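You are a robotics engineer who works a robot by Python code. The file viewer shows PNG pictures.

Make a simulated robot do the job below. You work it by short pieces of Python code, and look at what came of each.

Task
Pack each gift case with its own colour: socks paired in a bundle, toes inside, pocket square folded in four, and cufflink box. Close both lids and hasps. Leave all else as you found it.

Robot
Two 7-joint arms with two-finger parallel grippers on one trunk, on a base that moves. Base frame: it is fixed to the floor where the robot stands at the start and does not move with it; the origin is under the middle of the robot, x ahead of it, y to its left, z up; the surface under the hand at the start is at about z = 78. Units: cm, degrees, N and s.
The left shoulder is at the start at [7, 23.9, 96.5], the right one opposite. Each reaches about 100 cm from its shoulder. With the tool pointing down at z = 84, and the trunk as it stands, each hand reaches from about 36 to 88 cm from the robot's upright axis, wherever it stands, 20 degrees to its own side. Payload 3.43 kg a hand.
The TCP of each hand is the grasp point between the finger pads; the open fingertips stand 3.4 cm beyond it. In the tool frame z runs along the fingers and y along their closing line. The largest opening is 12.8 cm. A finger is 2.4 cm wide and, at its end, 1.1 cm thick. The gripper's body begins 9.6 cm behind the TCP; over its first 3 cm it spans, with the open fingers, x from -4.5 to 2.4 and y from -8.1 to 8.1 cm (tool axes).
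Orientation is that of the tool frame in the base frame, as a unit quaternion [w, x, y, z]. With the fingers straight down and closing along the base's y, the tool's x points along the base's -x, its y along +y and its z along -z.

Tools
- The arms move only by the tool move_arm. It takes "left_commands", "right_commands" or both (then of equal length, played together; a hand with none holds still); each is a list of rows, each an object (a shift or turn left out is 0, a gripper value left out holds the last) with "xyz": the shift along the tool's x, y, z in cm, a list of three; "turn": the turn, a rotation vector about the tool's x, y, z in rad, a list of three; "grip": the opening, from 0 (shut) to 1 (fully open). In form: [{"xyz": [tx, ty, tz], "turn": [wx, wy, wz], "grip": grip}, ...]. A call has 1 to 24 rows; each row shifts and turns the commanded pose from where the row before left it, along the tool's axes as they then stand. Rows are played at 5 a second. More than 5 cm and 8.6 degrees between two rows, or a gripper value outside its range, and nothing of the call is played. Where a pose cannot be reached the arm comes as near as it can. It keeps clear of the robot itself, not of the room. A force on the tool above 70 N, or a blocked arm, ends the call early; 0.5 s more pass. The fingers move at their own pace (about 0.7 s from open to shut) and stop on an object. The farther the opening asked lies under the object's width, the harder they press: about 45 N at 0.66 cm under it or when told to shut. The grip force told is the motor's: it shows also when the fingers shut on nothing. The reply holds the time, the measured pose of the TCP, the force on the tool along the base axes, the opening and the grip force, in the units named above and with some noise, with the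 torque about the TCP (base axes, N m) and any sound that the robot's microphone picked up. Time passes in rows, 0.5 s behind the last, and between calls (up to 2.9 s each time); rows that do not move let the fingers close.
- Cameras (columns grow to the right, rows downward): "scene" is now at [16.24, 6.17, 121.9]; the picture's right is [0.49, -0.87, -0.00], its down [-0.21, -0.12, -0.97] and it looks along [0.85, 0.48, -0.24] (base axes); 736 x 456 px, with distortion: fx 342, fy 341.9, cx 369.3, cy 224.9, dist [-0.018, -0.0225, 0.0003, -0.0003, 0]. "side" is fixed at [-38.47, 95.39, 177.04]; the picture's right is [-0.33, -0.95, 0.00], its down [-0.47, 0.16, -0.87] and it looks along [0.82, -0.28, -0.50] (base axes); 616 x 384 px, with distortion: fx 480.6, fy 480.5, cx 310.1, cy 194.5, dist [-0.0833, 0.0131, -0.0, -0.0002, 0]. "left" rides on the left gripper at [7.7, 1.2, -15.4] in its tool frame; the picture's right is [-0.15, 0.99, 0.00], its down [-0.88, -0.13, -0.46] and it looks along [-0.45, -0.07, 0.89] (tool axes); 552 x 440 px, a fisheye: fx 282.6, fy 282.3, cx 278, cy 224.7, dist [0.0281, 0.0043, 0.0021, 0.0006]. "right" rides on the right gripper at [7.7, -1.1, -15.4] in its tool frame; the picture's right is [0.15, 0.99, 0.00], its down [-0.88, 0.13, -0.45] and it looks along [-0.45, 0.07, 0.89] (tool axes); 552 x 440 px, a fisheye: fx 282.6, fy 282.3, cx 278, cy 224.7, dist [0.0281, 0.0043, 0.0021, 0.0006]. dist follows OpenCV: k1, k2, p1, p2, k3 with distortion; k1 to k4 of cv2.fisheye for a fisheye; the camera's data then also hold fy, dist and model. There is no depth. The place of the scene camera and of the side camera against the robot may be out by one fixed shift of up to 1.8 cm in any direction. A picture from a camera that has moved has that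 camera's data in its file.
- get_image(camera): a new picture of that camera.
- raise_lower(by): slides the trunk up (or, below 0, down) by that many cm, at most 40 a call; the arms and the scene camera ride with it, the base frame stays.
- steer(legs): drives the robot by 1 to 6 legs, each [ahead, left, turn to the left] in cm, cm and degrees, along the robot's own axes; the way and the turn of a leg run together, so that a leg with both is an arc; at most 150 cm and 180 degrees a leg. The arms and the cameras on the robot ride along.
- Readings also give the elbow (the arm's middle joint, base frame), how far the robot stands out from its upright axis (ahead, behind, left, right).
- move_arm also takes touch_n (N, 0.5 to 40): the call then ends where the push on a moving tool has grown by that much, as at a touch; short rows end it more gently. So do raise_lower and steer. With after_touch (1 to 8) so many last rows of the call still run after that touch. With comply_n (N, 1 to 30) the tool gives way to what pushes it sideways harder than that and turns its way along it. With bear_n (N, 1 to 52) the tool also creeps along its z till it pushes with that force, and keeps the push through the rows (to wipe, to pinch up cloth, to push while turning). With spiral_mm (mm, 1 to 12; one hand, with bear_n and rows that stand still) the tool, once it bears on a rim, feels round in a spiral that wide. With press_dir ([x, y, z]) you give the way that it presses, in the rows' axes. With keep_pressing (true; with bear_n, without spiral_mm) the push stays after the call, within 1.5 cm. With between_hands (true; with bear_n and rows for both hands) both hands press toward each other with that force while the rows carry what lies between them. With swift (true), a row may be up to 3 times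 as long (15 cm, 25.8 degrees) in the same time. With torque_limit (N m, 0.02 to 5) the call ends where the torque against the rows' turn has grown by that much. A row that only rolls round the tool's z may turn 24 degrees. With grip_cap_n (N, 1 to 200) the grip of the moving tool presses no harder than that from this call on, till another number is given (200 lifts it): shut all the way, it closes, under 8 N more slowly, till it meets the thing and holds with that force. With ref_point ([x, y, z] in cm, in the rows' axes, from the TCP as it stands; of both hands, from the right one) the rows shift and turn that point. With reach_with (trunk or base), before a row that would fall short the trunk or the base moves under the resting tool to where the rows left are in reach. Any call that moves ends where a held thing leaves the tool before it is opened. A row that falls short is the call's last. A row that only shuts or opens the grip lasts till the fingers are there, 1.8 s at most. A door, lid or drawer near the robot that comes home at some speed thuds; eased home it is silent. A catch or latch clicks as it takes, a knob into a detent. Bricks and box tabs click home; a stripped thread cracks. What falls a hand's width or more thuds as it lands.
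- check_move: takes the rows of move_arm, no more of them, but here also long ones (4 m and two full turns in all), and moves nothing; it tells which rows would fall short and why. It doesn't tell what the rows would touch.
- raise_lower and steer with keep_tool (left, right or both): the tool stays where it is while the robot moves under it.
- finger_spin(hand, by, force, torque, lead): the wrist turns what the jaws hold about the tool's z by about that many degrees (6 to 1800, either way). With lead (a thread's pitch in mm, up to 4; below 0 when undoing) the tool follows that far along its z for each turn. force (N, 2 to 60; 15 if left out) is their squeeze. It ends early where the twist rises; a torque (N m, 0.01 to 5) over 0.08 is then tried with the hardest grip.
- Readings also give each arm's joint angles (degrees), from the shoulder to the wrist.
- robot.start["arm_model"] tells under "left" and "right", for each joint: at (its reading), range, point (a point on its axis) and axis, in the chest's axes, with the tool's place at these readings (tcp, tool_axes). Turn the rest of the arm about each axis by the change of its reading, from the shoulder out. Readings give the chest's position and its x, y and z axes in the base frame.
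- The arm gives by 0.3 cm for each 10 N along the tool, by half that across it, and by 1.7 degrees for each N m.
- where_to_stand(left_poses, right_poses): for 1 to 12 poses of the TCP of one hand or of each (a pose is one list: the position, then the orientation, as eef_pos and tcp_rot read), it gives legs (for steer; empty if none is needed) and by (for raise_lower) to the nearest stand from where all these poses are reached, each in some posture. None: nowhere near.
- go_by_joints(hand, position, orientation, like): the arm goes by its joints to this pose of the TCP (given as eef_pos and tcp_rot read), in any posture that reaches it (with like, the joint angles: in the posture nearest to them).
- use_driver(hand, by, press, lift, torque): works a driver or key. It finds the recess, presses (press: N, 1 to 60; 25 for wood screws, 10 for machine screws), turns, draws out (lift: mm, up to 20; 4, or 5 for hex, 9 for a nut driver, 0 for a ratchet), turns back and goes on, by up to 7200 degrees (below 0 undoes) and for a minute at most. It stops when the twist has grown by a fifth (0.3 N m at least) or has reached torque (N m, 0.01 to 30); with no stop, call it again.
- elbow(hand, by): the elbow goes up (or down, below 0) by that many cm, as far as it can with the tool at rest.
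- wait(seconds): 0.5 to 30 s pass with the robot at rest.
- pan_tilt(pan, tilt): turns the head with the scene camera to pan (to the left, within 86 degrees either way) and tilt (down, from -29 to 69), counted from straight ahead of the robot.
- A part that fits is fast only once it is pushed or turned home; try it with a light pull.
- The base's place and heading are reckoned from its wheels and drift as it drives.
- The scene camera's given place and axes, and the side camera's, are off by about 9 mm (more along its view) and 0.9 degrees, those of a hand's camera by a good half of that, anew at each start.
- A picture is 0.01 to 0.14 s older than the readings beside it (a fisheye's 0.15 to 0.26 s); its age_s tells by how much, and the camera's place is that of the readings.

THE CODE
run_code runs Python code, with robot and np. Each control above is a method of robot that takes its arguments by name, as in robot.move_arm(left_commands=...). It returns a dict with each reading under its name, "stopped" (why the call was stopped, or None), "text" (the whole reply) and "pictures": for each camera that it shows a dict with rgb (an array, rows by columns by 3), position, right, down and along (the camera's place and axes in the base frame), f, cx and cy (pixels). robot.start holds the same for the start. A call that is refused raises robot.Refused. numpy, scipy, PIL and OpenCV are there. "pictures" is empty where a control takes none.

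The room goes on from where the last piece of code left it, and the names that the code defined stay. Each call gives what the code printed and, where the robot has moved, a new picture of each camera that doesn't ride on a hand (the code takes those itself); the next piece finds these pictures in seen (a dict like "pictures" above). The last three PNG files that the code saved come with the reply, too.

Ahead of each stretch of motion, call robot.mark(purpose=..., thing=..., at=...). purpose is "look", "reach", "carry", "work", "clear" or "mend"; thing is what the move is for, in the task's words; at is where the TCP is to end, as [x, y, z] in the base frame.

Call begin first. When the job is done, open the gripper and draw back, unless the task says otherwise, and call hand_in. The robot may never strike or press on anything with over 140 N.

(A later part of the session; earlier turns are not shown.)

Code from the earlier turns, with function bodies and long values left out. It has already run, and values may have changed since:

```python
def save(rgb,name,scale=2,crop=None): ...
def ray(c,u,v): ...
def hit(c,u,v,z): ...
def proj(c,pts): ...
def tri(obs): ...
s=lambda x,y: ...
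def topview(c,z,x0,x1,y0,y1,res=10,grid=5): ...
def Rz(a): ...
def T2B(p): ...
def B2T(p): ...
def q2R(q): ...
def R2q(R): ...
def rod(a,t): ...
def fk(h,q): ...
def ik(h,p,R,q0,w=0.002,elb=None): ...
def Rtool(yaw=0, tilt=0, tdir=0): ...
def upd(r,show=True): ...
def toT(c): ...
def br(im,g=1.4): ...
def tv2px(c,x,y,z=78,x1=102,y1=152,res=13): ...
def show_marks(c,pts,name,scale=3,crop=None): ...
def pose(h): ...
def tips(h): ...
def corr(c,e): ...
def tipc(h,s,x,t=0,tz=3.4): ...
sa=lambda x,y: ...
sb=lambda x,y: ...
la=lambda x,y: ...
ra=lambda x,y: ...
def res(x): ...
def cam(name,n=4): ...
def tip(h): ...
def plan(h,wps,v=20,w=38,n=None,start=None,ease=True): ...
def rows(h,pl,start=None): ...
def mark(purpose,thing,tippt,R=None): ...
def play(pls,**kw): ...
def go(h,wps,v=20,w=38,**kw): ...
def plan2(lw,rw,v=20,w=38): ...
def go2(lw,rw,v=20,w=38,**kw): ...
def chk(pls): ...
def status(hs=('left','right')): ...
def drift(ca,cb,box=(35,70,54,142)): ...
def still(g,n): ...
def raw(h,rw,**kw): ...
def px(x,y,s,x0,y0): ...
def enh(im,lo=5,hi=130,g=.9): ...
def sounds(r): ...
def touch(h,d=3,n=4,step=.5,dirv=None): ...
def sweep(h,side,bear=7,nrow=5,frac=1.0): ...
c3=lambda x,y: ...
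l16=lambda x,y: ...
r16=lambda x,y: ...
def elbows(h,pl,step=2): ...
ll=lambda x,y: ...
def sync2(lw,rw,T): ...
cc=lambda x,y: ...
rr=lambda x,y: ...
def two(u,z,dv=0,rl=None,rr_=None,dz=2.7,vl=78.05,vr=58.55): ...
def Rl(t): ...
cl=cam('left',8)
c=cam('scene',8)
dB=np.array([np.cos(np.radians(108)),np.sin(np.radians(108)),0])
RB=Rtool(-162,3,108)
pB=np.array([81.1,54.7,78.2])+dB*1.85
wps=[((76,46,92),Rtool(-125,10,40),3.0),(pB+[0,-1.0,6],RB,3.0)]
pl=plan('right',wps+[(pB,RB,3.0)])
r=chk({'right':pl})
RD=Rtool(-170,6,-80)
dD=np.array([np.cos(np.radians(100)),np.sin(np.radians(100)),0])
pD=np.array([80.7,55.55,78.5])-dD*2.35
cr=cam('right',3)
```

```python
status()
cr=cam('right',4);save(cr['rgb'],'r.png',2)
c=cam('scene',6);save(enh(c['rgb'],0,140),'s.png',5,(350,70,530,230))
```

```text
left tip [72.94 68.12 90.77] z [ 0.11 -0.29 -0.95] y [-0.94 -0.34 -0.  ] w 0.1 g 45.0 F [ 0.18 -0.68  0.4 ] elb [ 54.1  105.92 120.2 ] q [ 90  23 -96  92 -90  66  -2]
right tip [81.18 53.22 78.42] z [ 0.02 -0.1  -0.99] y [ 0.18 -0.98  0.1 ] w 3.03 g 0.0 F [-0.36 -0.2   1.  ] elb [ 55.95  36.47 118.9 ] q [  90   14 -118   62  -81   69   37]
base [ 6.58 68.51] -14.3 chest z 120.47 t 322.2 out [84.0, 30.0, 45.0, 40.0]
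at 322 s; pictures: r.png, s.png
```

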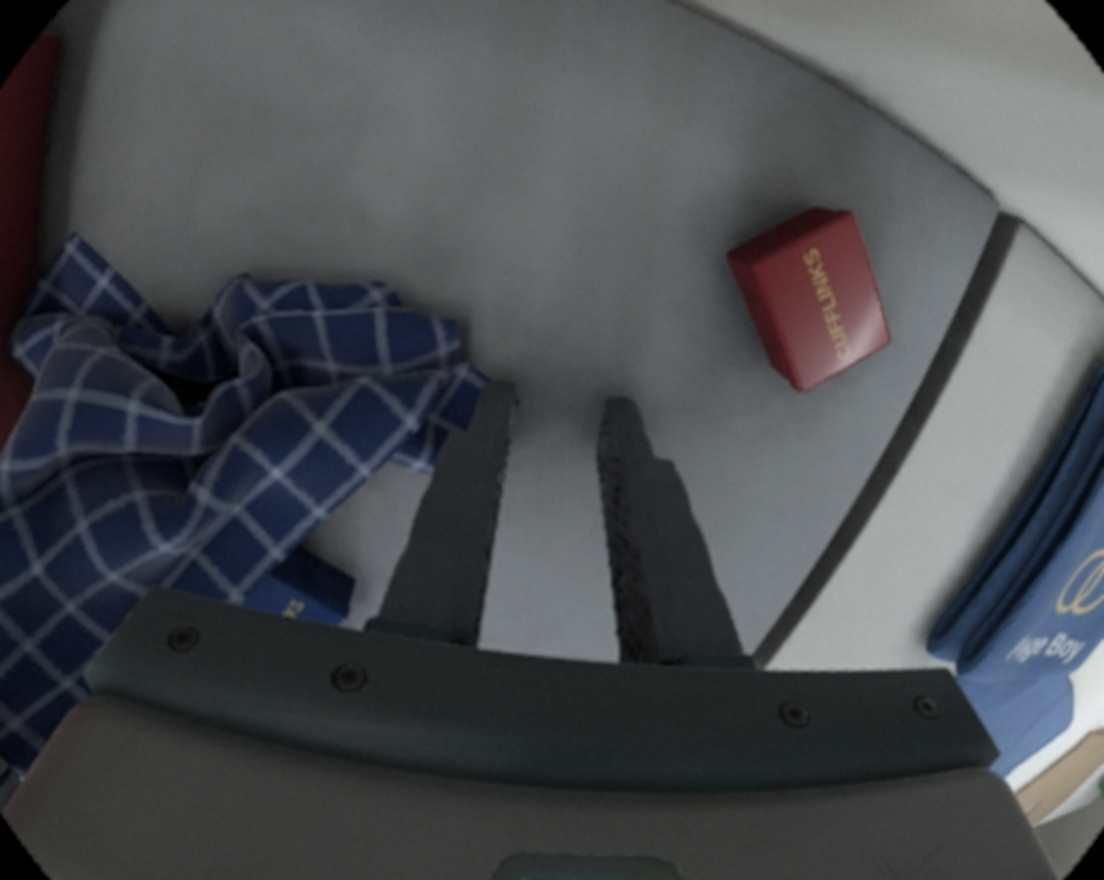

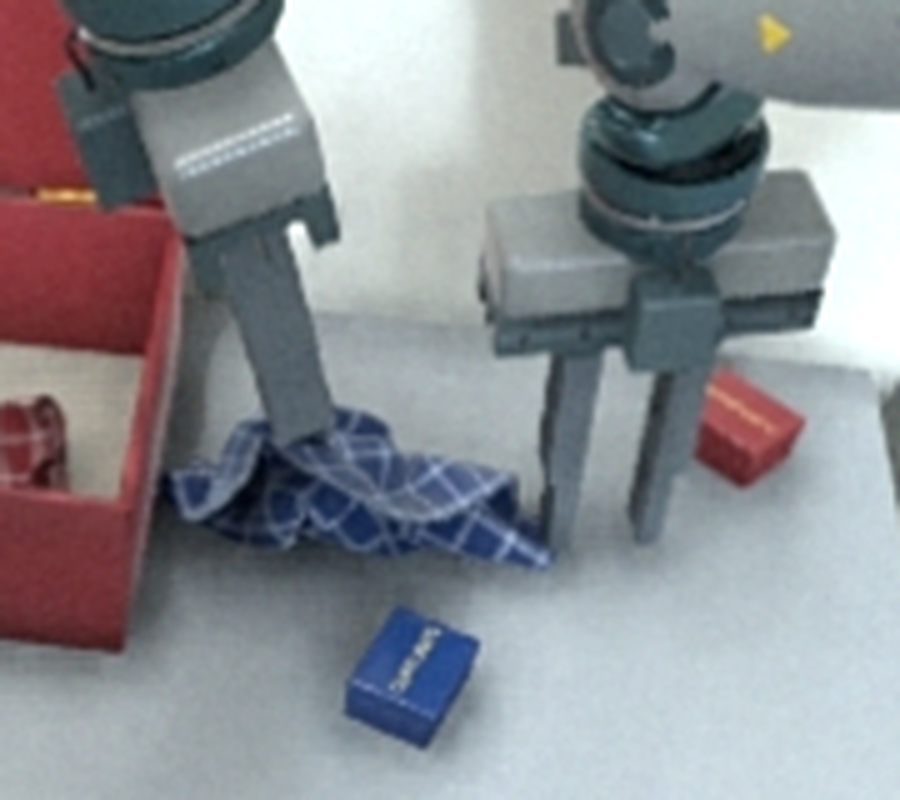

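```python
pR,RR=tip('right');pL,RL=tip('left')
mark('work','blue pocket square',pR+[-.3,-5,0],RR)
pl=sync2([(pL+[.2,-.6,-.2],RL),(pL+[1.8,-3.8,-1.6],RL)],[(pR+[0,0,-.13],RR),(pR+[-.3,-5,-.13],RR)],[.3,1.1])
r=chk(pl)
if 'every row' in r['text']:
    play(pl);status()
    cr=cam('right',4);save(cr['rgb'],'r.png',2)
    c=cam('scene',6);save(enh(c['rgb'],0,140),'s.png',5,(350,70,530,230))
```

```text
CHECK every row is in reach
left tip [74.66 64.29 89.21] z [ 0.1  -0.29 -0.95] y [-0.94 -0.34  0.  ] w 0.1 g 45.3 F [ 0.03 -0.1   0.5 ] elb [ 55.28 101.78 119.  ] q [ 88  17 -96  85 -90  65  -3]
right tip [80.83 48.29 78.41] z [ 0.02 -0.1  -0.99] y [ 0.18 -0.98  0.1 ] w 3.03 g 0.0 F [-0.33  1.26  2.5 ] elb [ 55.04  32.41 119.3 ] q [  90   20 -118   65  -82   68   35]
base [ 6.58 68.51] -14.3 chest z 120.48 t 324.6 out [84.0, 30.0, 41.0, 44.0]
at 325 s; pictures: scene, side, r.png, s.png
```

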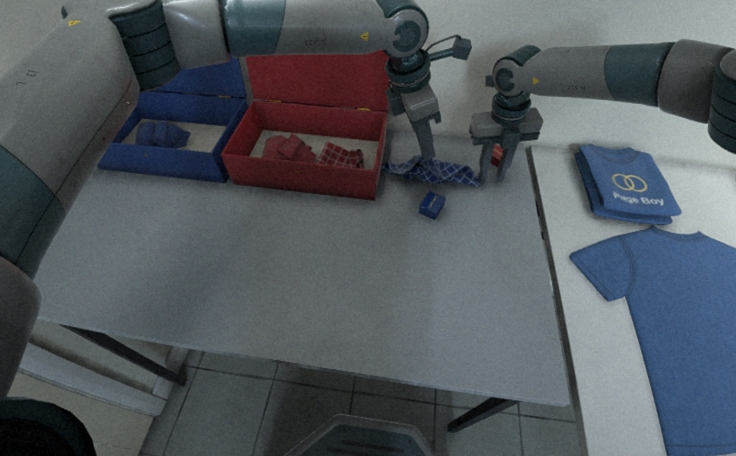

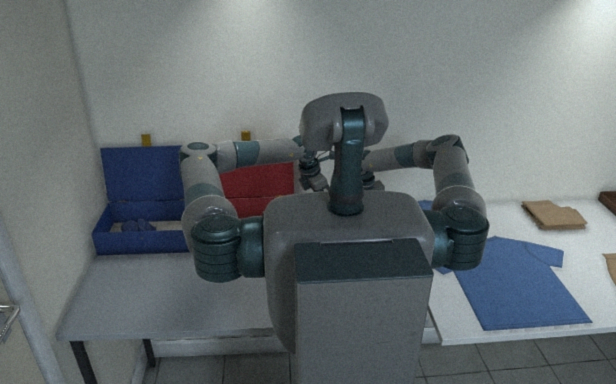

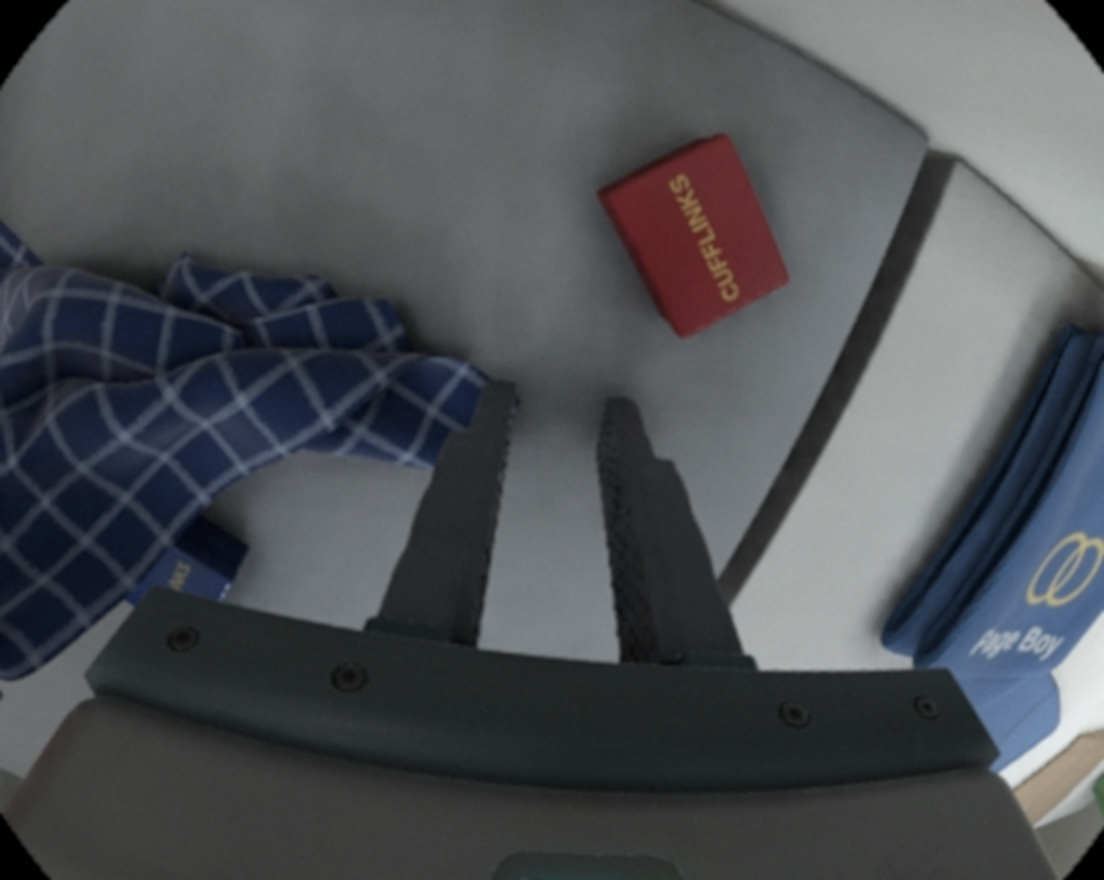

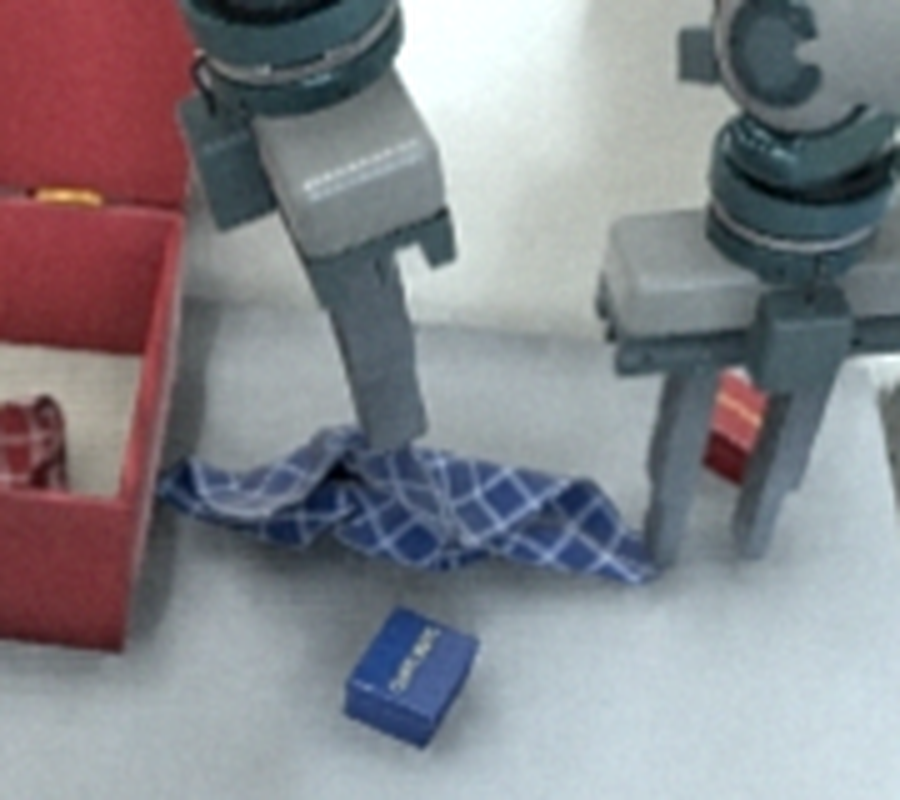

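```python
RB=Rtool(-172,2.5,98)
pR,RR=tip('right')
mark('reach','blue pocket square',(80.8,51.3,78.3),RB)
go('right',[(pR+[0,.1,1.6],RR,3.0),((80.8,51.0,81.2),RB,3.0)],v=7);status(['right'])
cr=cam('right',6);cl=cam('left',6);save(cr['rgb'],'r0.png',3,(150,90,400,300))
save(np.hstack([enh(topview(k,78.4,74,88,45,61,38,5),0,170) for k in (cl,cr)]),'top.png',1)
```

```text
right tip [80.75 50.89 81.04] z [-0.01  0.04 -1.  ] y [ 0.13 -0.99 -0.04] w 3.03 g 0.1 F [-0.36 -0.2  -0.1 ] elb [ 54.66  31.08 119.8 ] q [  91   22 -114   66  -77   68   34]
base [ 6.58 68.51] -14.3 chest z 120.48 t 326.7 out [84.0, 30.0, 41.0, 46.0]
at 327 s; pictures: scene, side, r0.png, top.png
```

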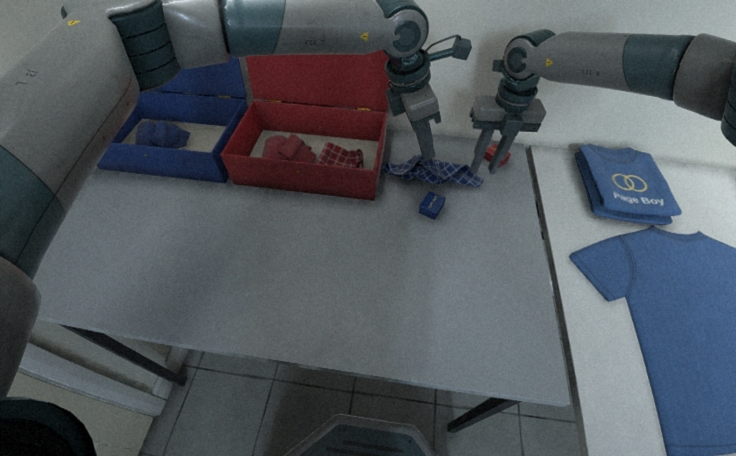

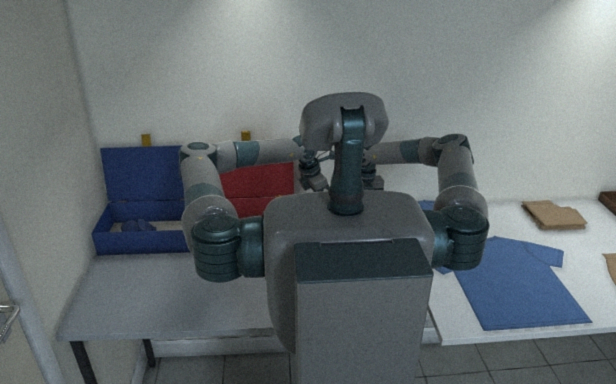

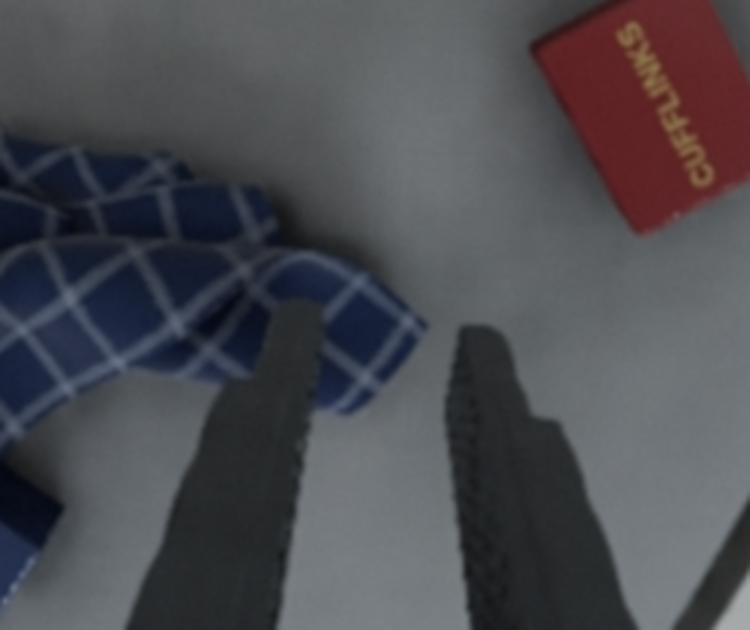

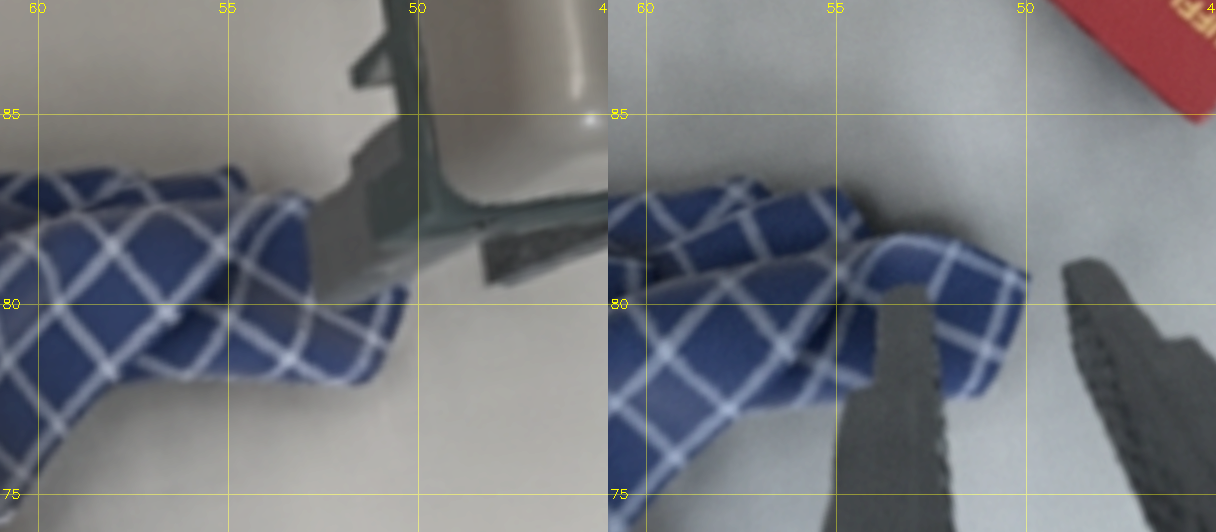

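```python
RB=Rtool(-168,2.5,102);pB=np.array([80.55,51.55,78.2])
mark('reach','blue pocket square',pB,RB)
go('right',[(pB+[0,0,0.9],RB,2.65)],v=6)
touch('right',1.8,3,.4);status(['right'])
cr=cam('right',3);save(cr['rgb'],'r0.png',3,(150,90,400,300))
mark('work','blue pocket square',pB,RB)
raw('right',[{'grip':0.0}],bear_n=5);status(['right'])
cr=cam('right',3);save(cr['rgb'],'r1.png',3,(150,90,400,300))
```

```text
STOPPED stopped in row 5 (right hand): the force on the tool changed by as much as was asked; the commanded pose now lies on the row's line, as far along as the tool got
right tip [80.56 51.6  78.2 ] z [-0.01  0.04 -1.  ] y [ 0.21 -0.98 -0.04] w 2.31 g 0.4 F [-0.22  0.46  1.2 ] elb [ 54.87  31.85 117.9 ] q [  88   21 -114   64  -78   66   29]
base [ 6.58 68.51] -14.3 chest z 120.48 t 329.1 out [84.0, 30.0, 41.0, 45.0]
right tip [80.57 51.64 78.2 ] z [-0.01  0.04 -1.  ] y [ 0.21 -0.98 -0.04] w 0.2 g 45.2 F [-0.97  0.16  4.1 ] elb [ 54.85  31.95 117.9 ] q [  88   21 -114   64  -78   66   29]
base [ 6.58 68.51] -14.3 chest z 120.49 t 329.9 out [84.0, 30.0, 41.0, 45.0]
at 330 s; pictures: scene, side, r0.png, r1.png
```

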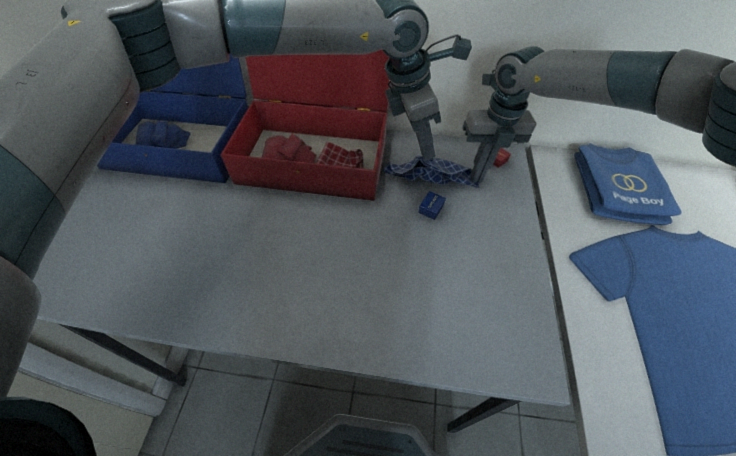

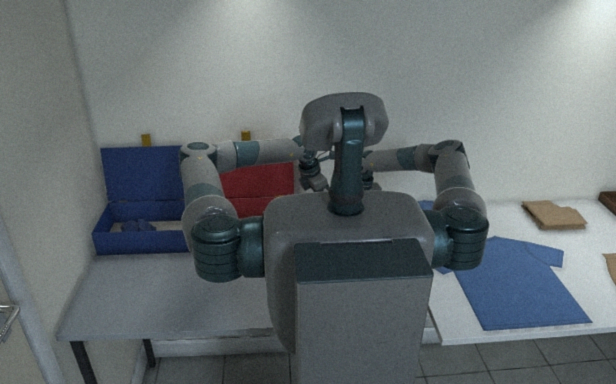

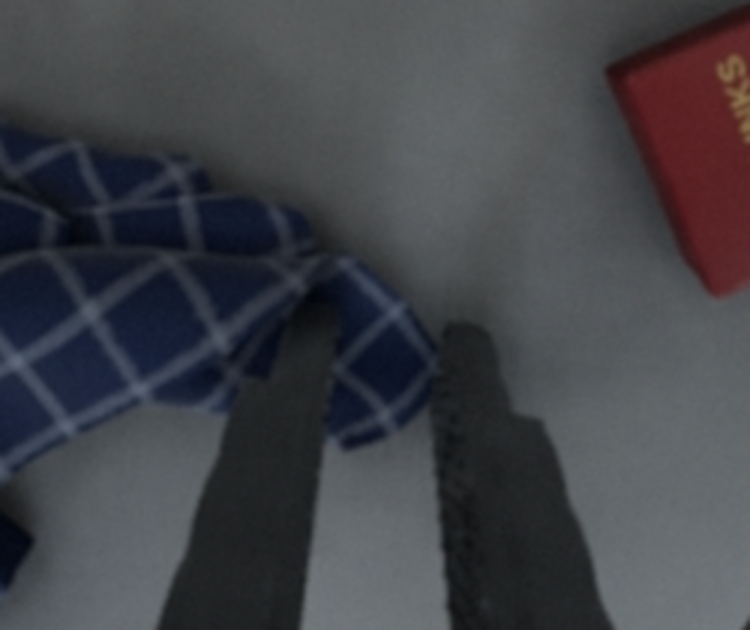

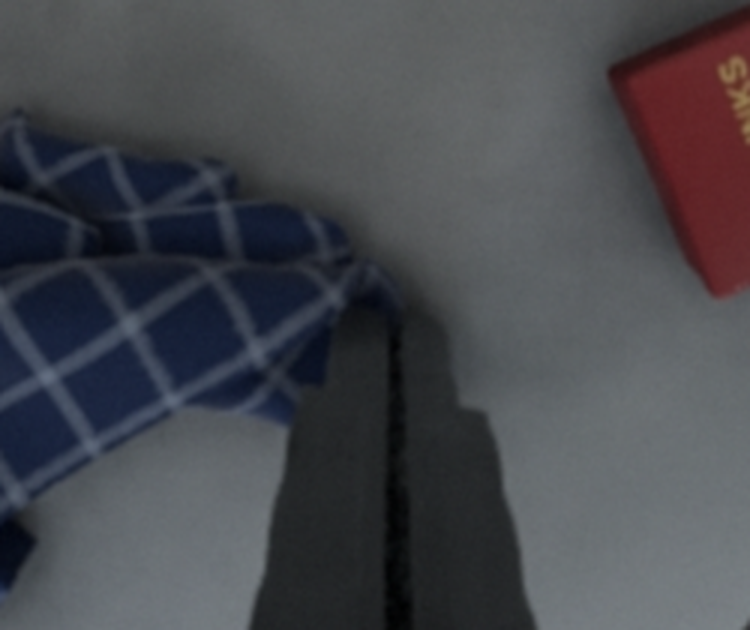

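```python
RLh=Rtool(90,22,-90);RRh=Rtool(-90,22,90)
lw=[((75.5,65.5,92),Rtool(106,18,-74)),((76,69,99),Rtool(98,20,-82)),((73,72,107.5),Rtool(92,22,-88)),((62,79,108),RLh),((50,82.7,104.5),RLh)]
rw=[((80.3,51.6,84),Rtool(-155,5,100)),((78.5,52,95),Rtool(-120,14,95)),((74,53.8,107),Rtool(-96,21,90)),((62,60.6,108),RRh),((50,64.3,104.5),RRh)]
for a_,b_ in zip(lw,rw): print(round(np.linalg.norm(np.array(a_[0])-b_[0]),1),end=' ')
pl=sync2(lw,rw,[.6,1.0,1.0,.9,1.0]);r=chk(pl);print(len(pl['left']))
print(elbows('left',pl['left'],4));print(elbows('right',pl['right'],4))
if 'every row' in r['text']:
    mark('carry','blue pocket square',(50,73.5,104.5))
    play(pl);status()
    c=cam('scene',4);save(c['rgb'],'s.png',2)
    cl=cam('left',3);cr=cam('right',3);save(np.hstack([cl['rgb'],cr['rgb']]),'lr.png',1.6)
```

```text
16.7 17.6 18.2 18.4 18.4 CHECK every row is in reach
24
[[ 55. 102. 119.   0.  88.  17. -96.  83. -89.  66.  -5.]
 [ 55. 103. 121.   0.  90.  19. -93.  82. -84.  70. -15.]
 [ 54. 105. 123.   0.  93.  23. -89.  81. -79.  75. -25.]
 [ 53. 108. 127.   0.  98.  26. -85.  84. -73.  80. -29.]
 [ 48. 116. 127.   0.  99.  39. -84. 104. -71.  80. -24.]
 [ 43. 123. 126.   0.  99.  50. -83. 123. -71.  77. -16.]
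 [ 41. 125. 125.   0.  98.  55. -83. 133. -73.  75. -11.]]
[[  55.   32.  118.    0.   88.   20. -113.   63.  -78.   67.   26.]
 [  54.   28.  122.    0.   93.   26. -108.   69.  -75.   71.    5.]
 [  52.   25.  125.    0.   97.   31. -101.   75.  -71.   76.  -21.]
 [  50.   22.  129.    0.  103.   36.  -94.   83.  -66.   80.  -34.]
 [  48.   20.  130.    0.  105.   38.  -92.  103.  -67.   74.  -24.]
 [  48.   20.  131.    0.  107.   38.  -92.  122.  -72.   68.   -7.]
 [  48.   20.  131.    0.  106.   38.  -93.  131.  -77.   65.    3.]]
left tip [ 50.01  82.59 104.42] z [-0.   -0.38 -0.93] y [-1. -0.  0.] w 0.1 g 44.8 F [ 0.23 -0.87  0.9 ] elb [ 40.51 124.92 125.1 ] q [ 99  54 -83 133 -73  75 -11]
right tip [ 49.98  64.32 104.26] z [ 0.    0.37 -0.93] y [1. 0. 0.] w 0.2 g 45.0 F [ 0.75  0.3  -0.3 ] elb [ 47.98  20.57 131.4 ] q [108  38 -95 132 -76  64   3]
base [ 6.58 68.51] -14.3 chest z 120.53 t 336.1 out [51.0, 30.0, 64.0, 55.0]
at 337 s; pictures: scene, side, s.png, lr.png
```

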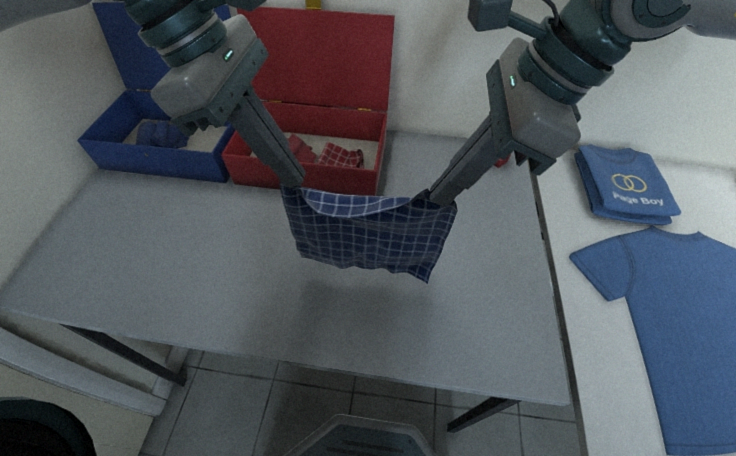

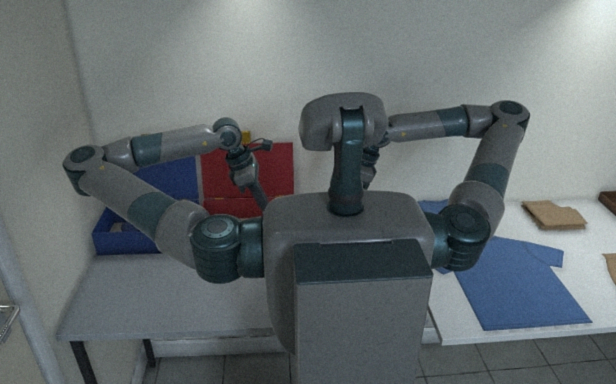

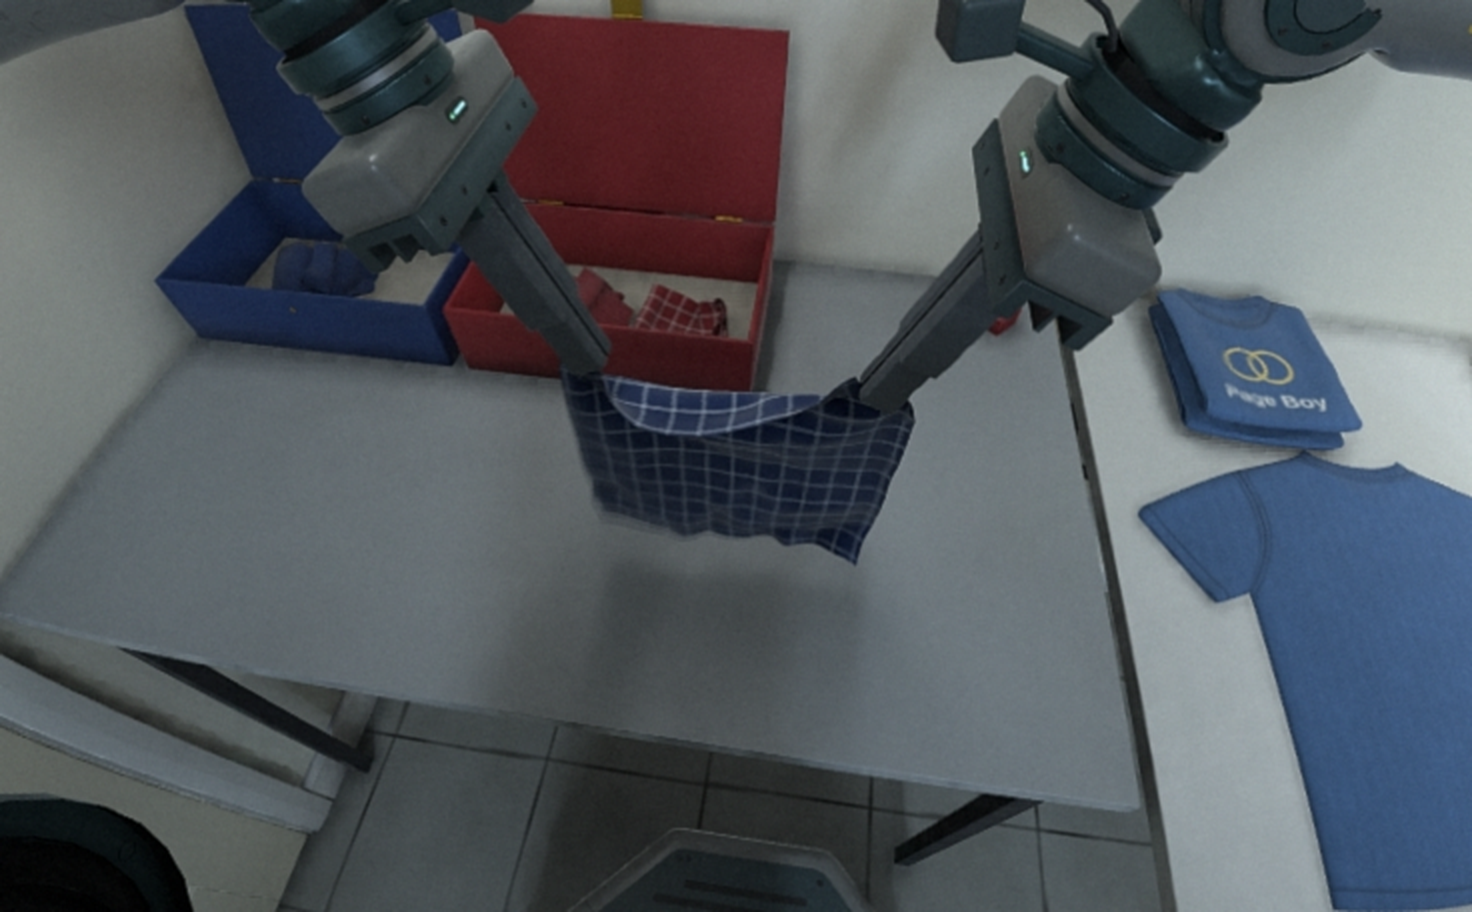

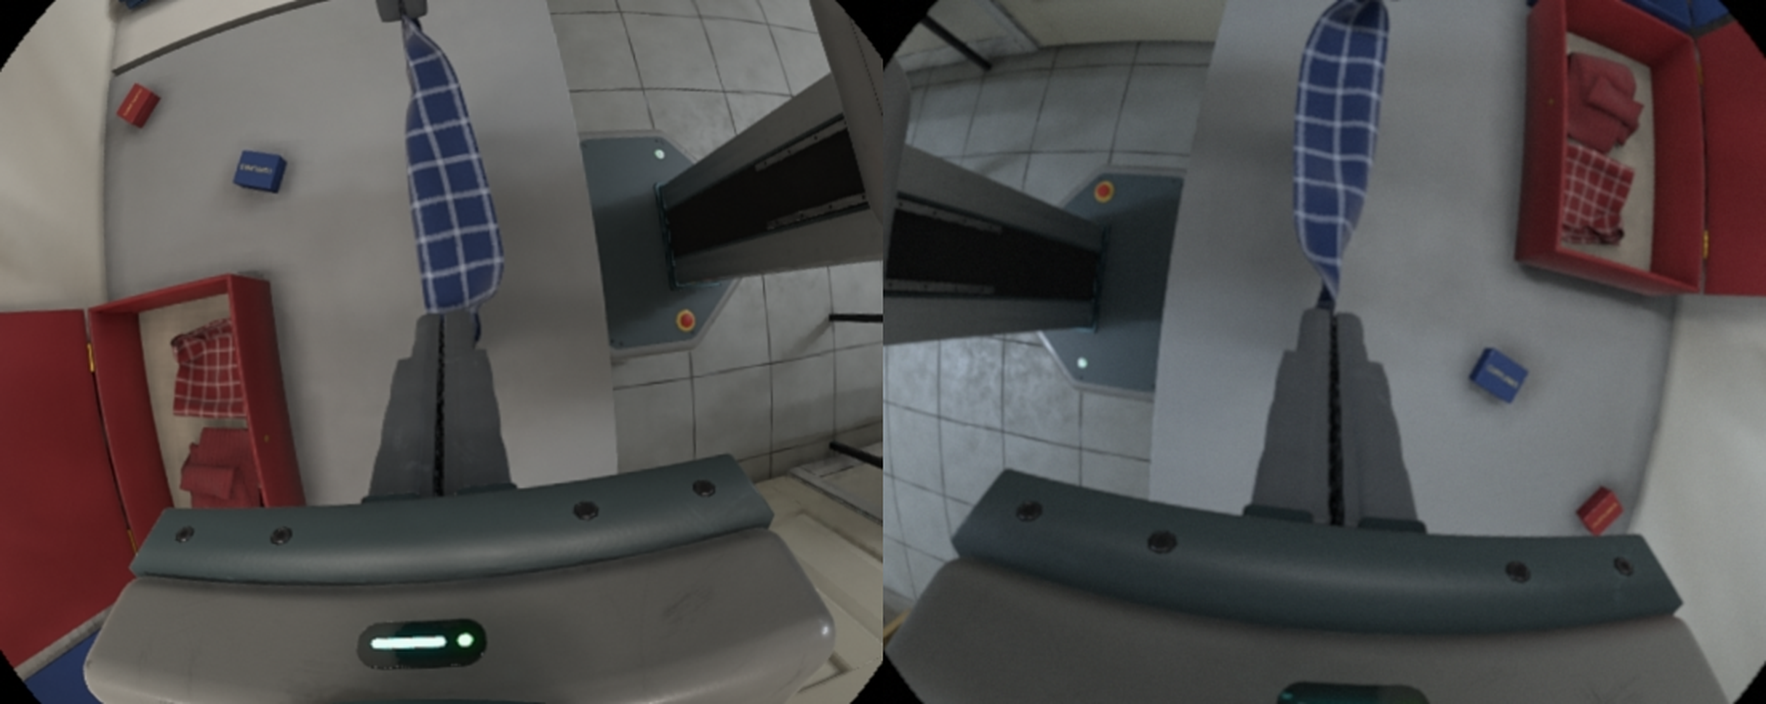

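```python
c=cam('scene',12);save(enh(c['rgb'],0,110),'s.png',7,(268,170,472,295))
def plane_u(c,x,y,u):
    a=hit(c,x,y,78.0);o=np.array(c['position']);d=a-o;return o+d*(u-o[0])/d[0]
for nm,(x,y) in dict(bl=(601,514),br=(857,563),tl=(562,372),tr=(912,405),lp=(592,372),rp=(875,403),bm=(740,538)).items():
    print(nm,plane_u(c,*px(x,y,2,0,0),50))
```

```text
bl [50.   85.04 84.58]
br [50.   62.17 81.88]
tl [ 50.    84.92 102.84]
tr [ 50.    62.03 103.61]
lp [ 50.    82.82 103.19]
rp [ 50.    64.32 103.39]
bm [50.   72.68 83.6 ]
at 337 s; pictures: s.png
```

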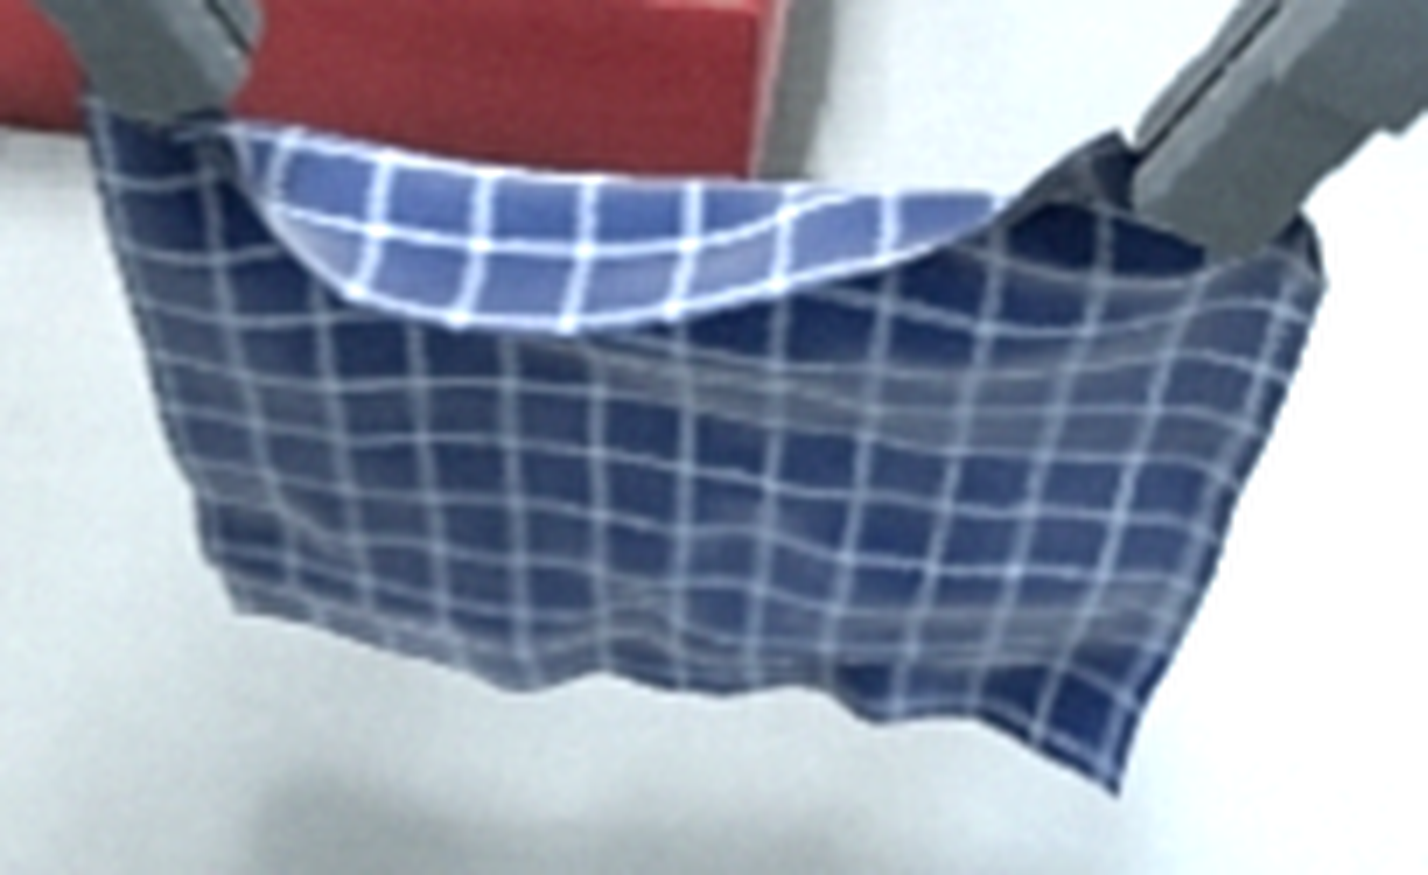

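```python
def pair(u,h,t=0,du=0,dz=2.1,vl=82.9,vr=64.2):
    Q=rod(np.array([0,-1.,0]),np.radians(t))
    return ((u+du,vl,78.2+h-dz),Q@RLh),((u,vr,78.2+h),Q@RRh)
P=[pair(48.5,23.2),pair(51,20.6),pair(56,17.2),pair(60.5,13.8),pair(64,10.8)]
lw=[p[0] for p in P];rw=[p[1] for p in P]
pl=sync2(lw,rw,[.7,.4,.55,.55,.55]);r=chk(pl);print(elbows('left',pl['left'],4))
if 'every row' in r['text']:
    mark('work','blue pocket square',(64,73.5,89))
    play(pl);status()
    c=cam('scene',6);save(c['rgb'],'s.png',4,(270,140,490,320));save(enh(topview(c,78.3,44,70,56,92,26,5),0,150),'top.png',1)
    cl=cam('left',3);cr=cam('right',3);save(np.hstack([cl['rgb'],cr['rgb']]),'lr.png',1.6)
```

```text
CHECK every row is in reach
[[ 40. 125. 125.   0.  98.  55. -84. 134. -74.  74. -11.]
 [ 40. 126. 122.   0.  92.  56. -88. 136. -82.  70. -11.]
 [ 42. 124. 119.   0.  87.  52. -90. 123. -86.  68. -21.]
 [ 44. 121. 117.   0.  82.  48. -92. 110. -86.  66. -30.]
 [ 45. 121. 116.   0.  81.  46. -92. 107. -86.  65. -32.]]
left tip [64.04 82.87 86.99] z [ 0.   -0.38 -0.93] y [-1. -0. -0.] w 0.1 g 44.9 F [-0.33 -1.53  0.9 ] elb [ 44.74 120.95 116.  ] q [ 82  47 -92 108 -87  65 -31]
right tip [63.97 64.2  88.95] z [-0.    0.38 -0.93] y [ 1.  0. -0.] w 0.2 g 45.2 F [-0.07 -0.12 -0.4 ] elb [ 51.23  23.17 121.  ] q [  92   34 -102  107  -85   57  -19]
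base [ 6.58 68.51] -14.3 chest z 120.49 t 341.0 out [64.0, 30.0, 60.0, 52.0]
at 341 s; pictures: scene, side, s.png, top.png, lr.png
```

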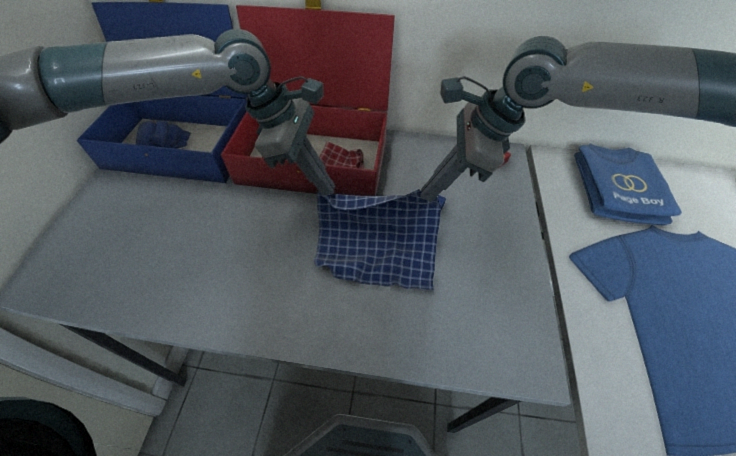

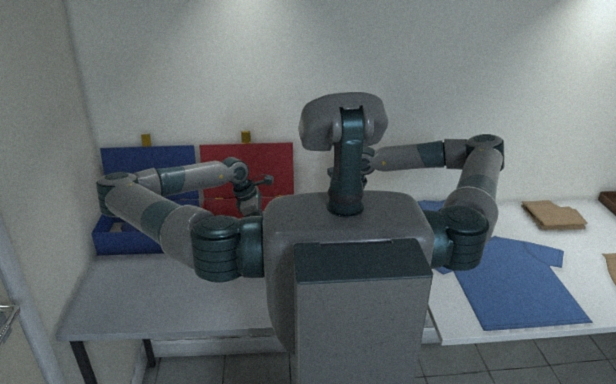

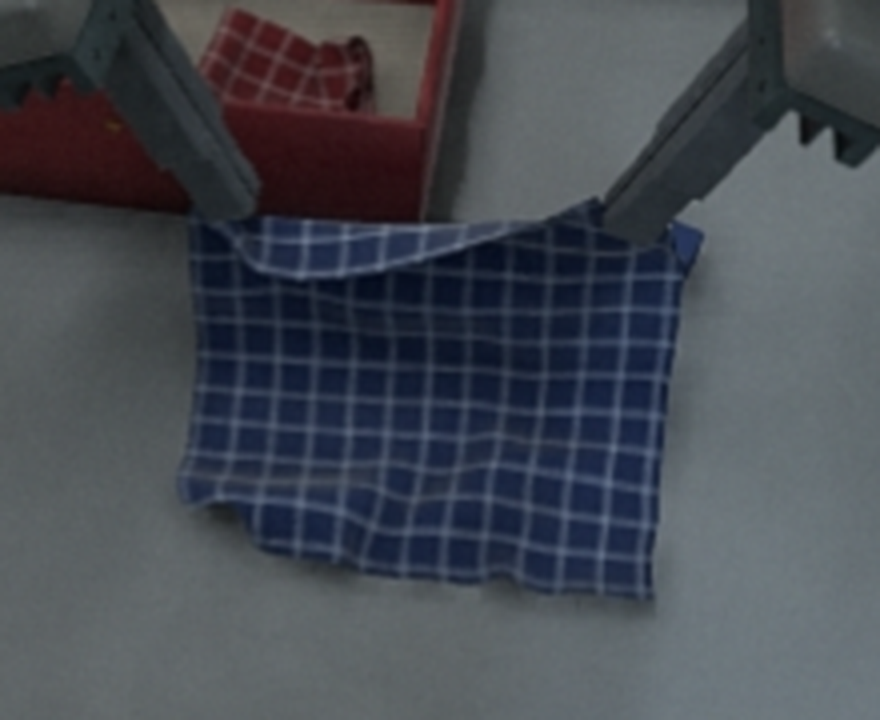

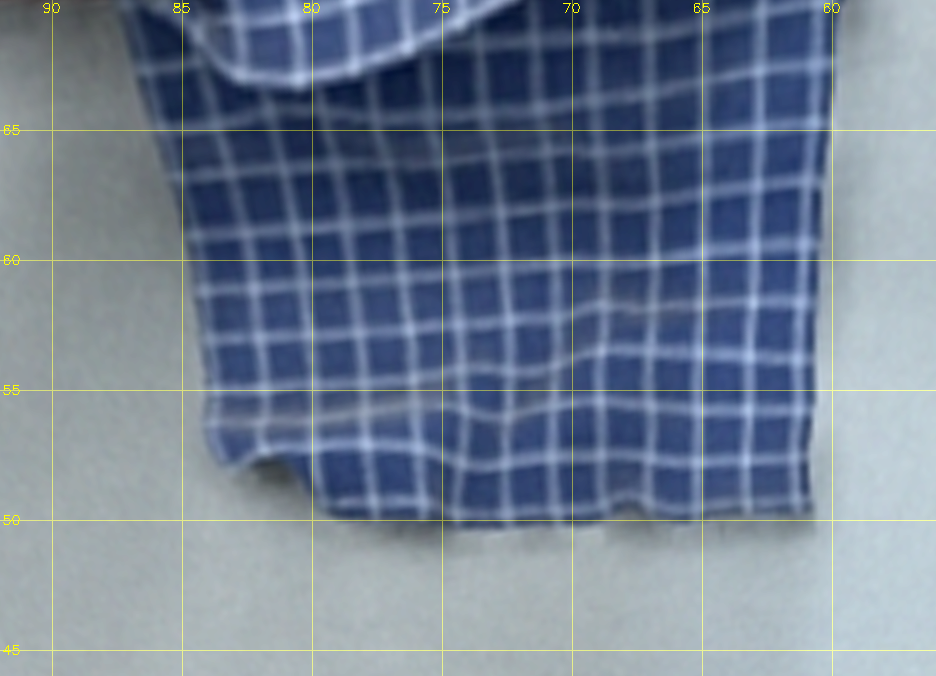

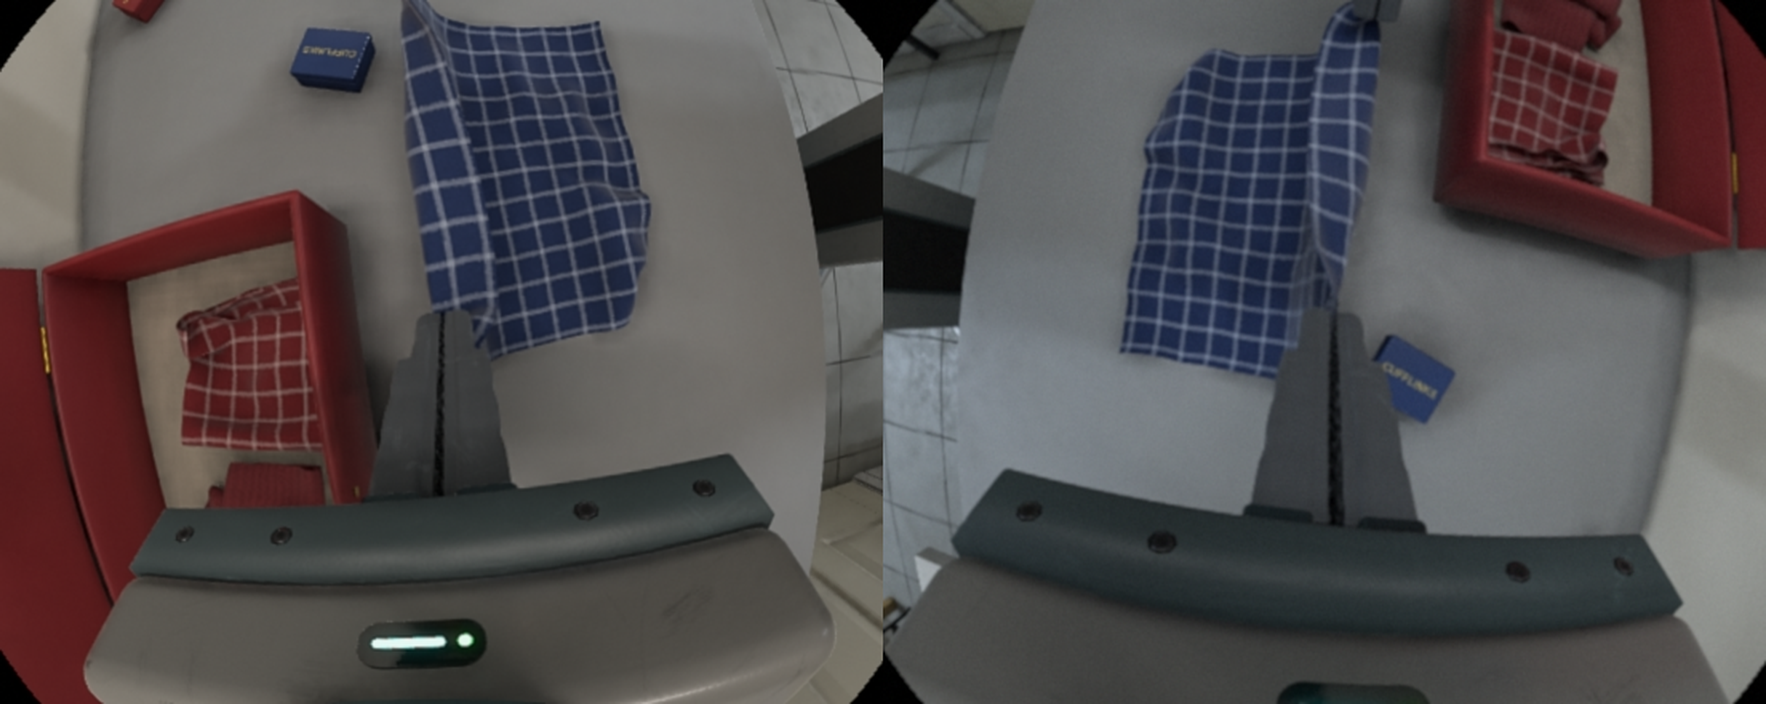

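```python
P=[pair(63.5,17),pair(60,23.3),pair(52,24.2),pair(45.5,23.0),pair(47,21.6),pair(53,20.2)]
lw=[p[0] for p in P];rw=[p[1] for p in P]
pl=sync2(lw,rw,[.5,.55,.5,.55,.35,.6]);r=chk(pl);print(elbows('left',pl['left'],3))
if 'every row' in r['text']:
    mark('mend','blue pocket square',(53,73.5,98))
    play(pl);status()
    c=cam('scene',6);save(enh(c['rgb'],0,120),'s.png',5,(270,150,490,330))
    cl=cam('left',3);cr=cam('right',3);save(np.hstack([cl['rgb'],cr['rgb']]),'lr.png',1.6)
```

```text
CHECK every row is in reach
[[ 45. 121. 117.   0.  83.  47. -91. 108. -86.  66. -31.]
 [ 45. 122. 120.   0.  89.  48. -89. 111. -80.  71. -29.]
 [ 43. 124. 122.   0.  93.  52. -87. 122. -78.  73. -20.]
 [ 40. 126. 123.   0.  94.  57. -86. 139. -80.  71.  -8.]
 [ 40. 126. 122.   0.  92.  57. -88. 140. -84.  70.  -7.]
 [ 41. 125. 121.   0.  90.  55. -89. 131. -84.  70. -14.]
 [ 41. 125. 121.   0.  90.  54. -89. 130. -83.  70. -16.]]
left tip [53.01 82.93 96.26] z [-0.   -0.37 -0.93] y [-1.  0.  0.] w 0.1 g 44.2 F [ 0.18 -1.09  0.4 ] elb [ 41.19 124.69 120.7 ] q [ 90  54 -88 130 -83  70 -15]
right tip [52.98 64.22 98.4 ] z [ 0.    0.37 -0.93] y [ 1. -0.  0.] w 0.2 g 45.0 F [ 0.51  0.03 -0.2 ] elb [ 49.07  20.75 128.  ] q [ 103   37 -100  128  -83   60    0]
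base [ 6.58 68.51] -14.3 chest z 120.46 t 344.8 out [53.0, 30.0, 64.0, 55.0]
at 345 s; pictures: scene, side, s.png, lr.png
```

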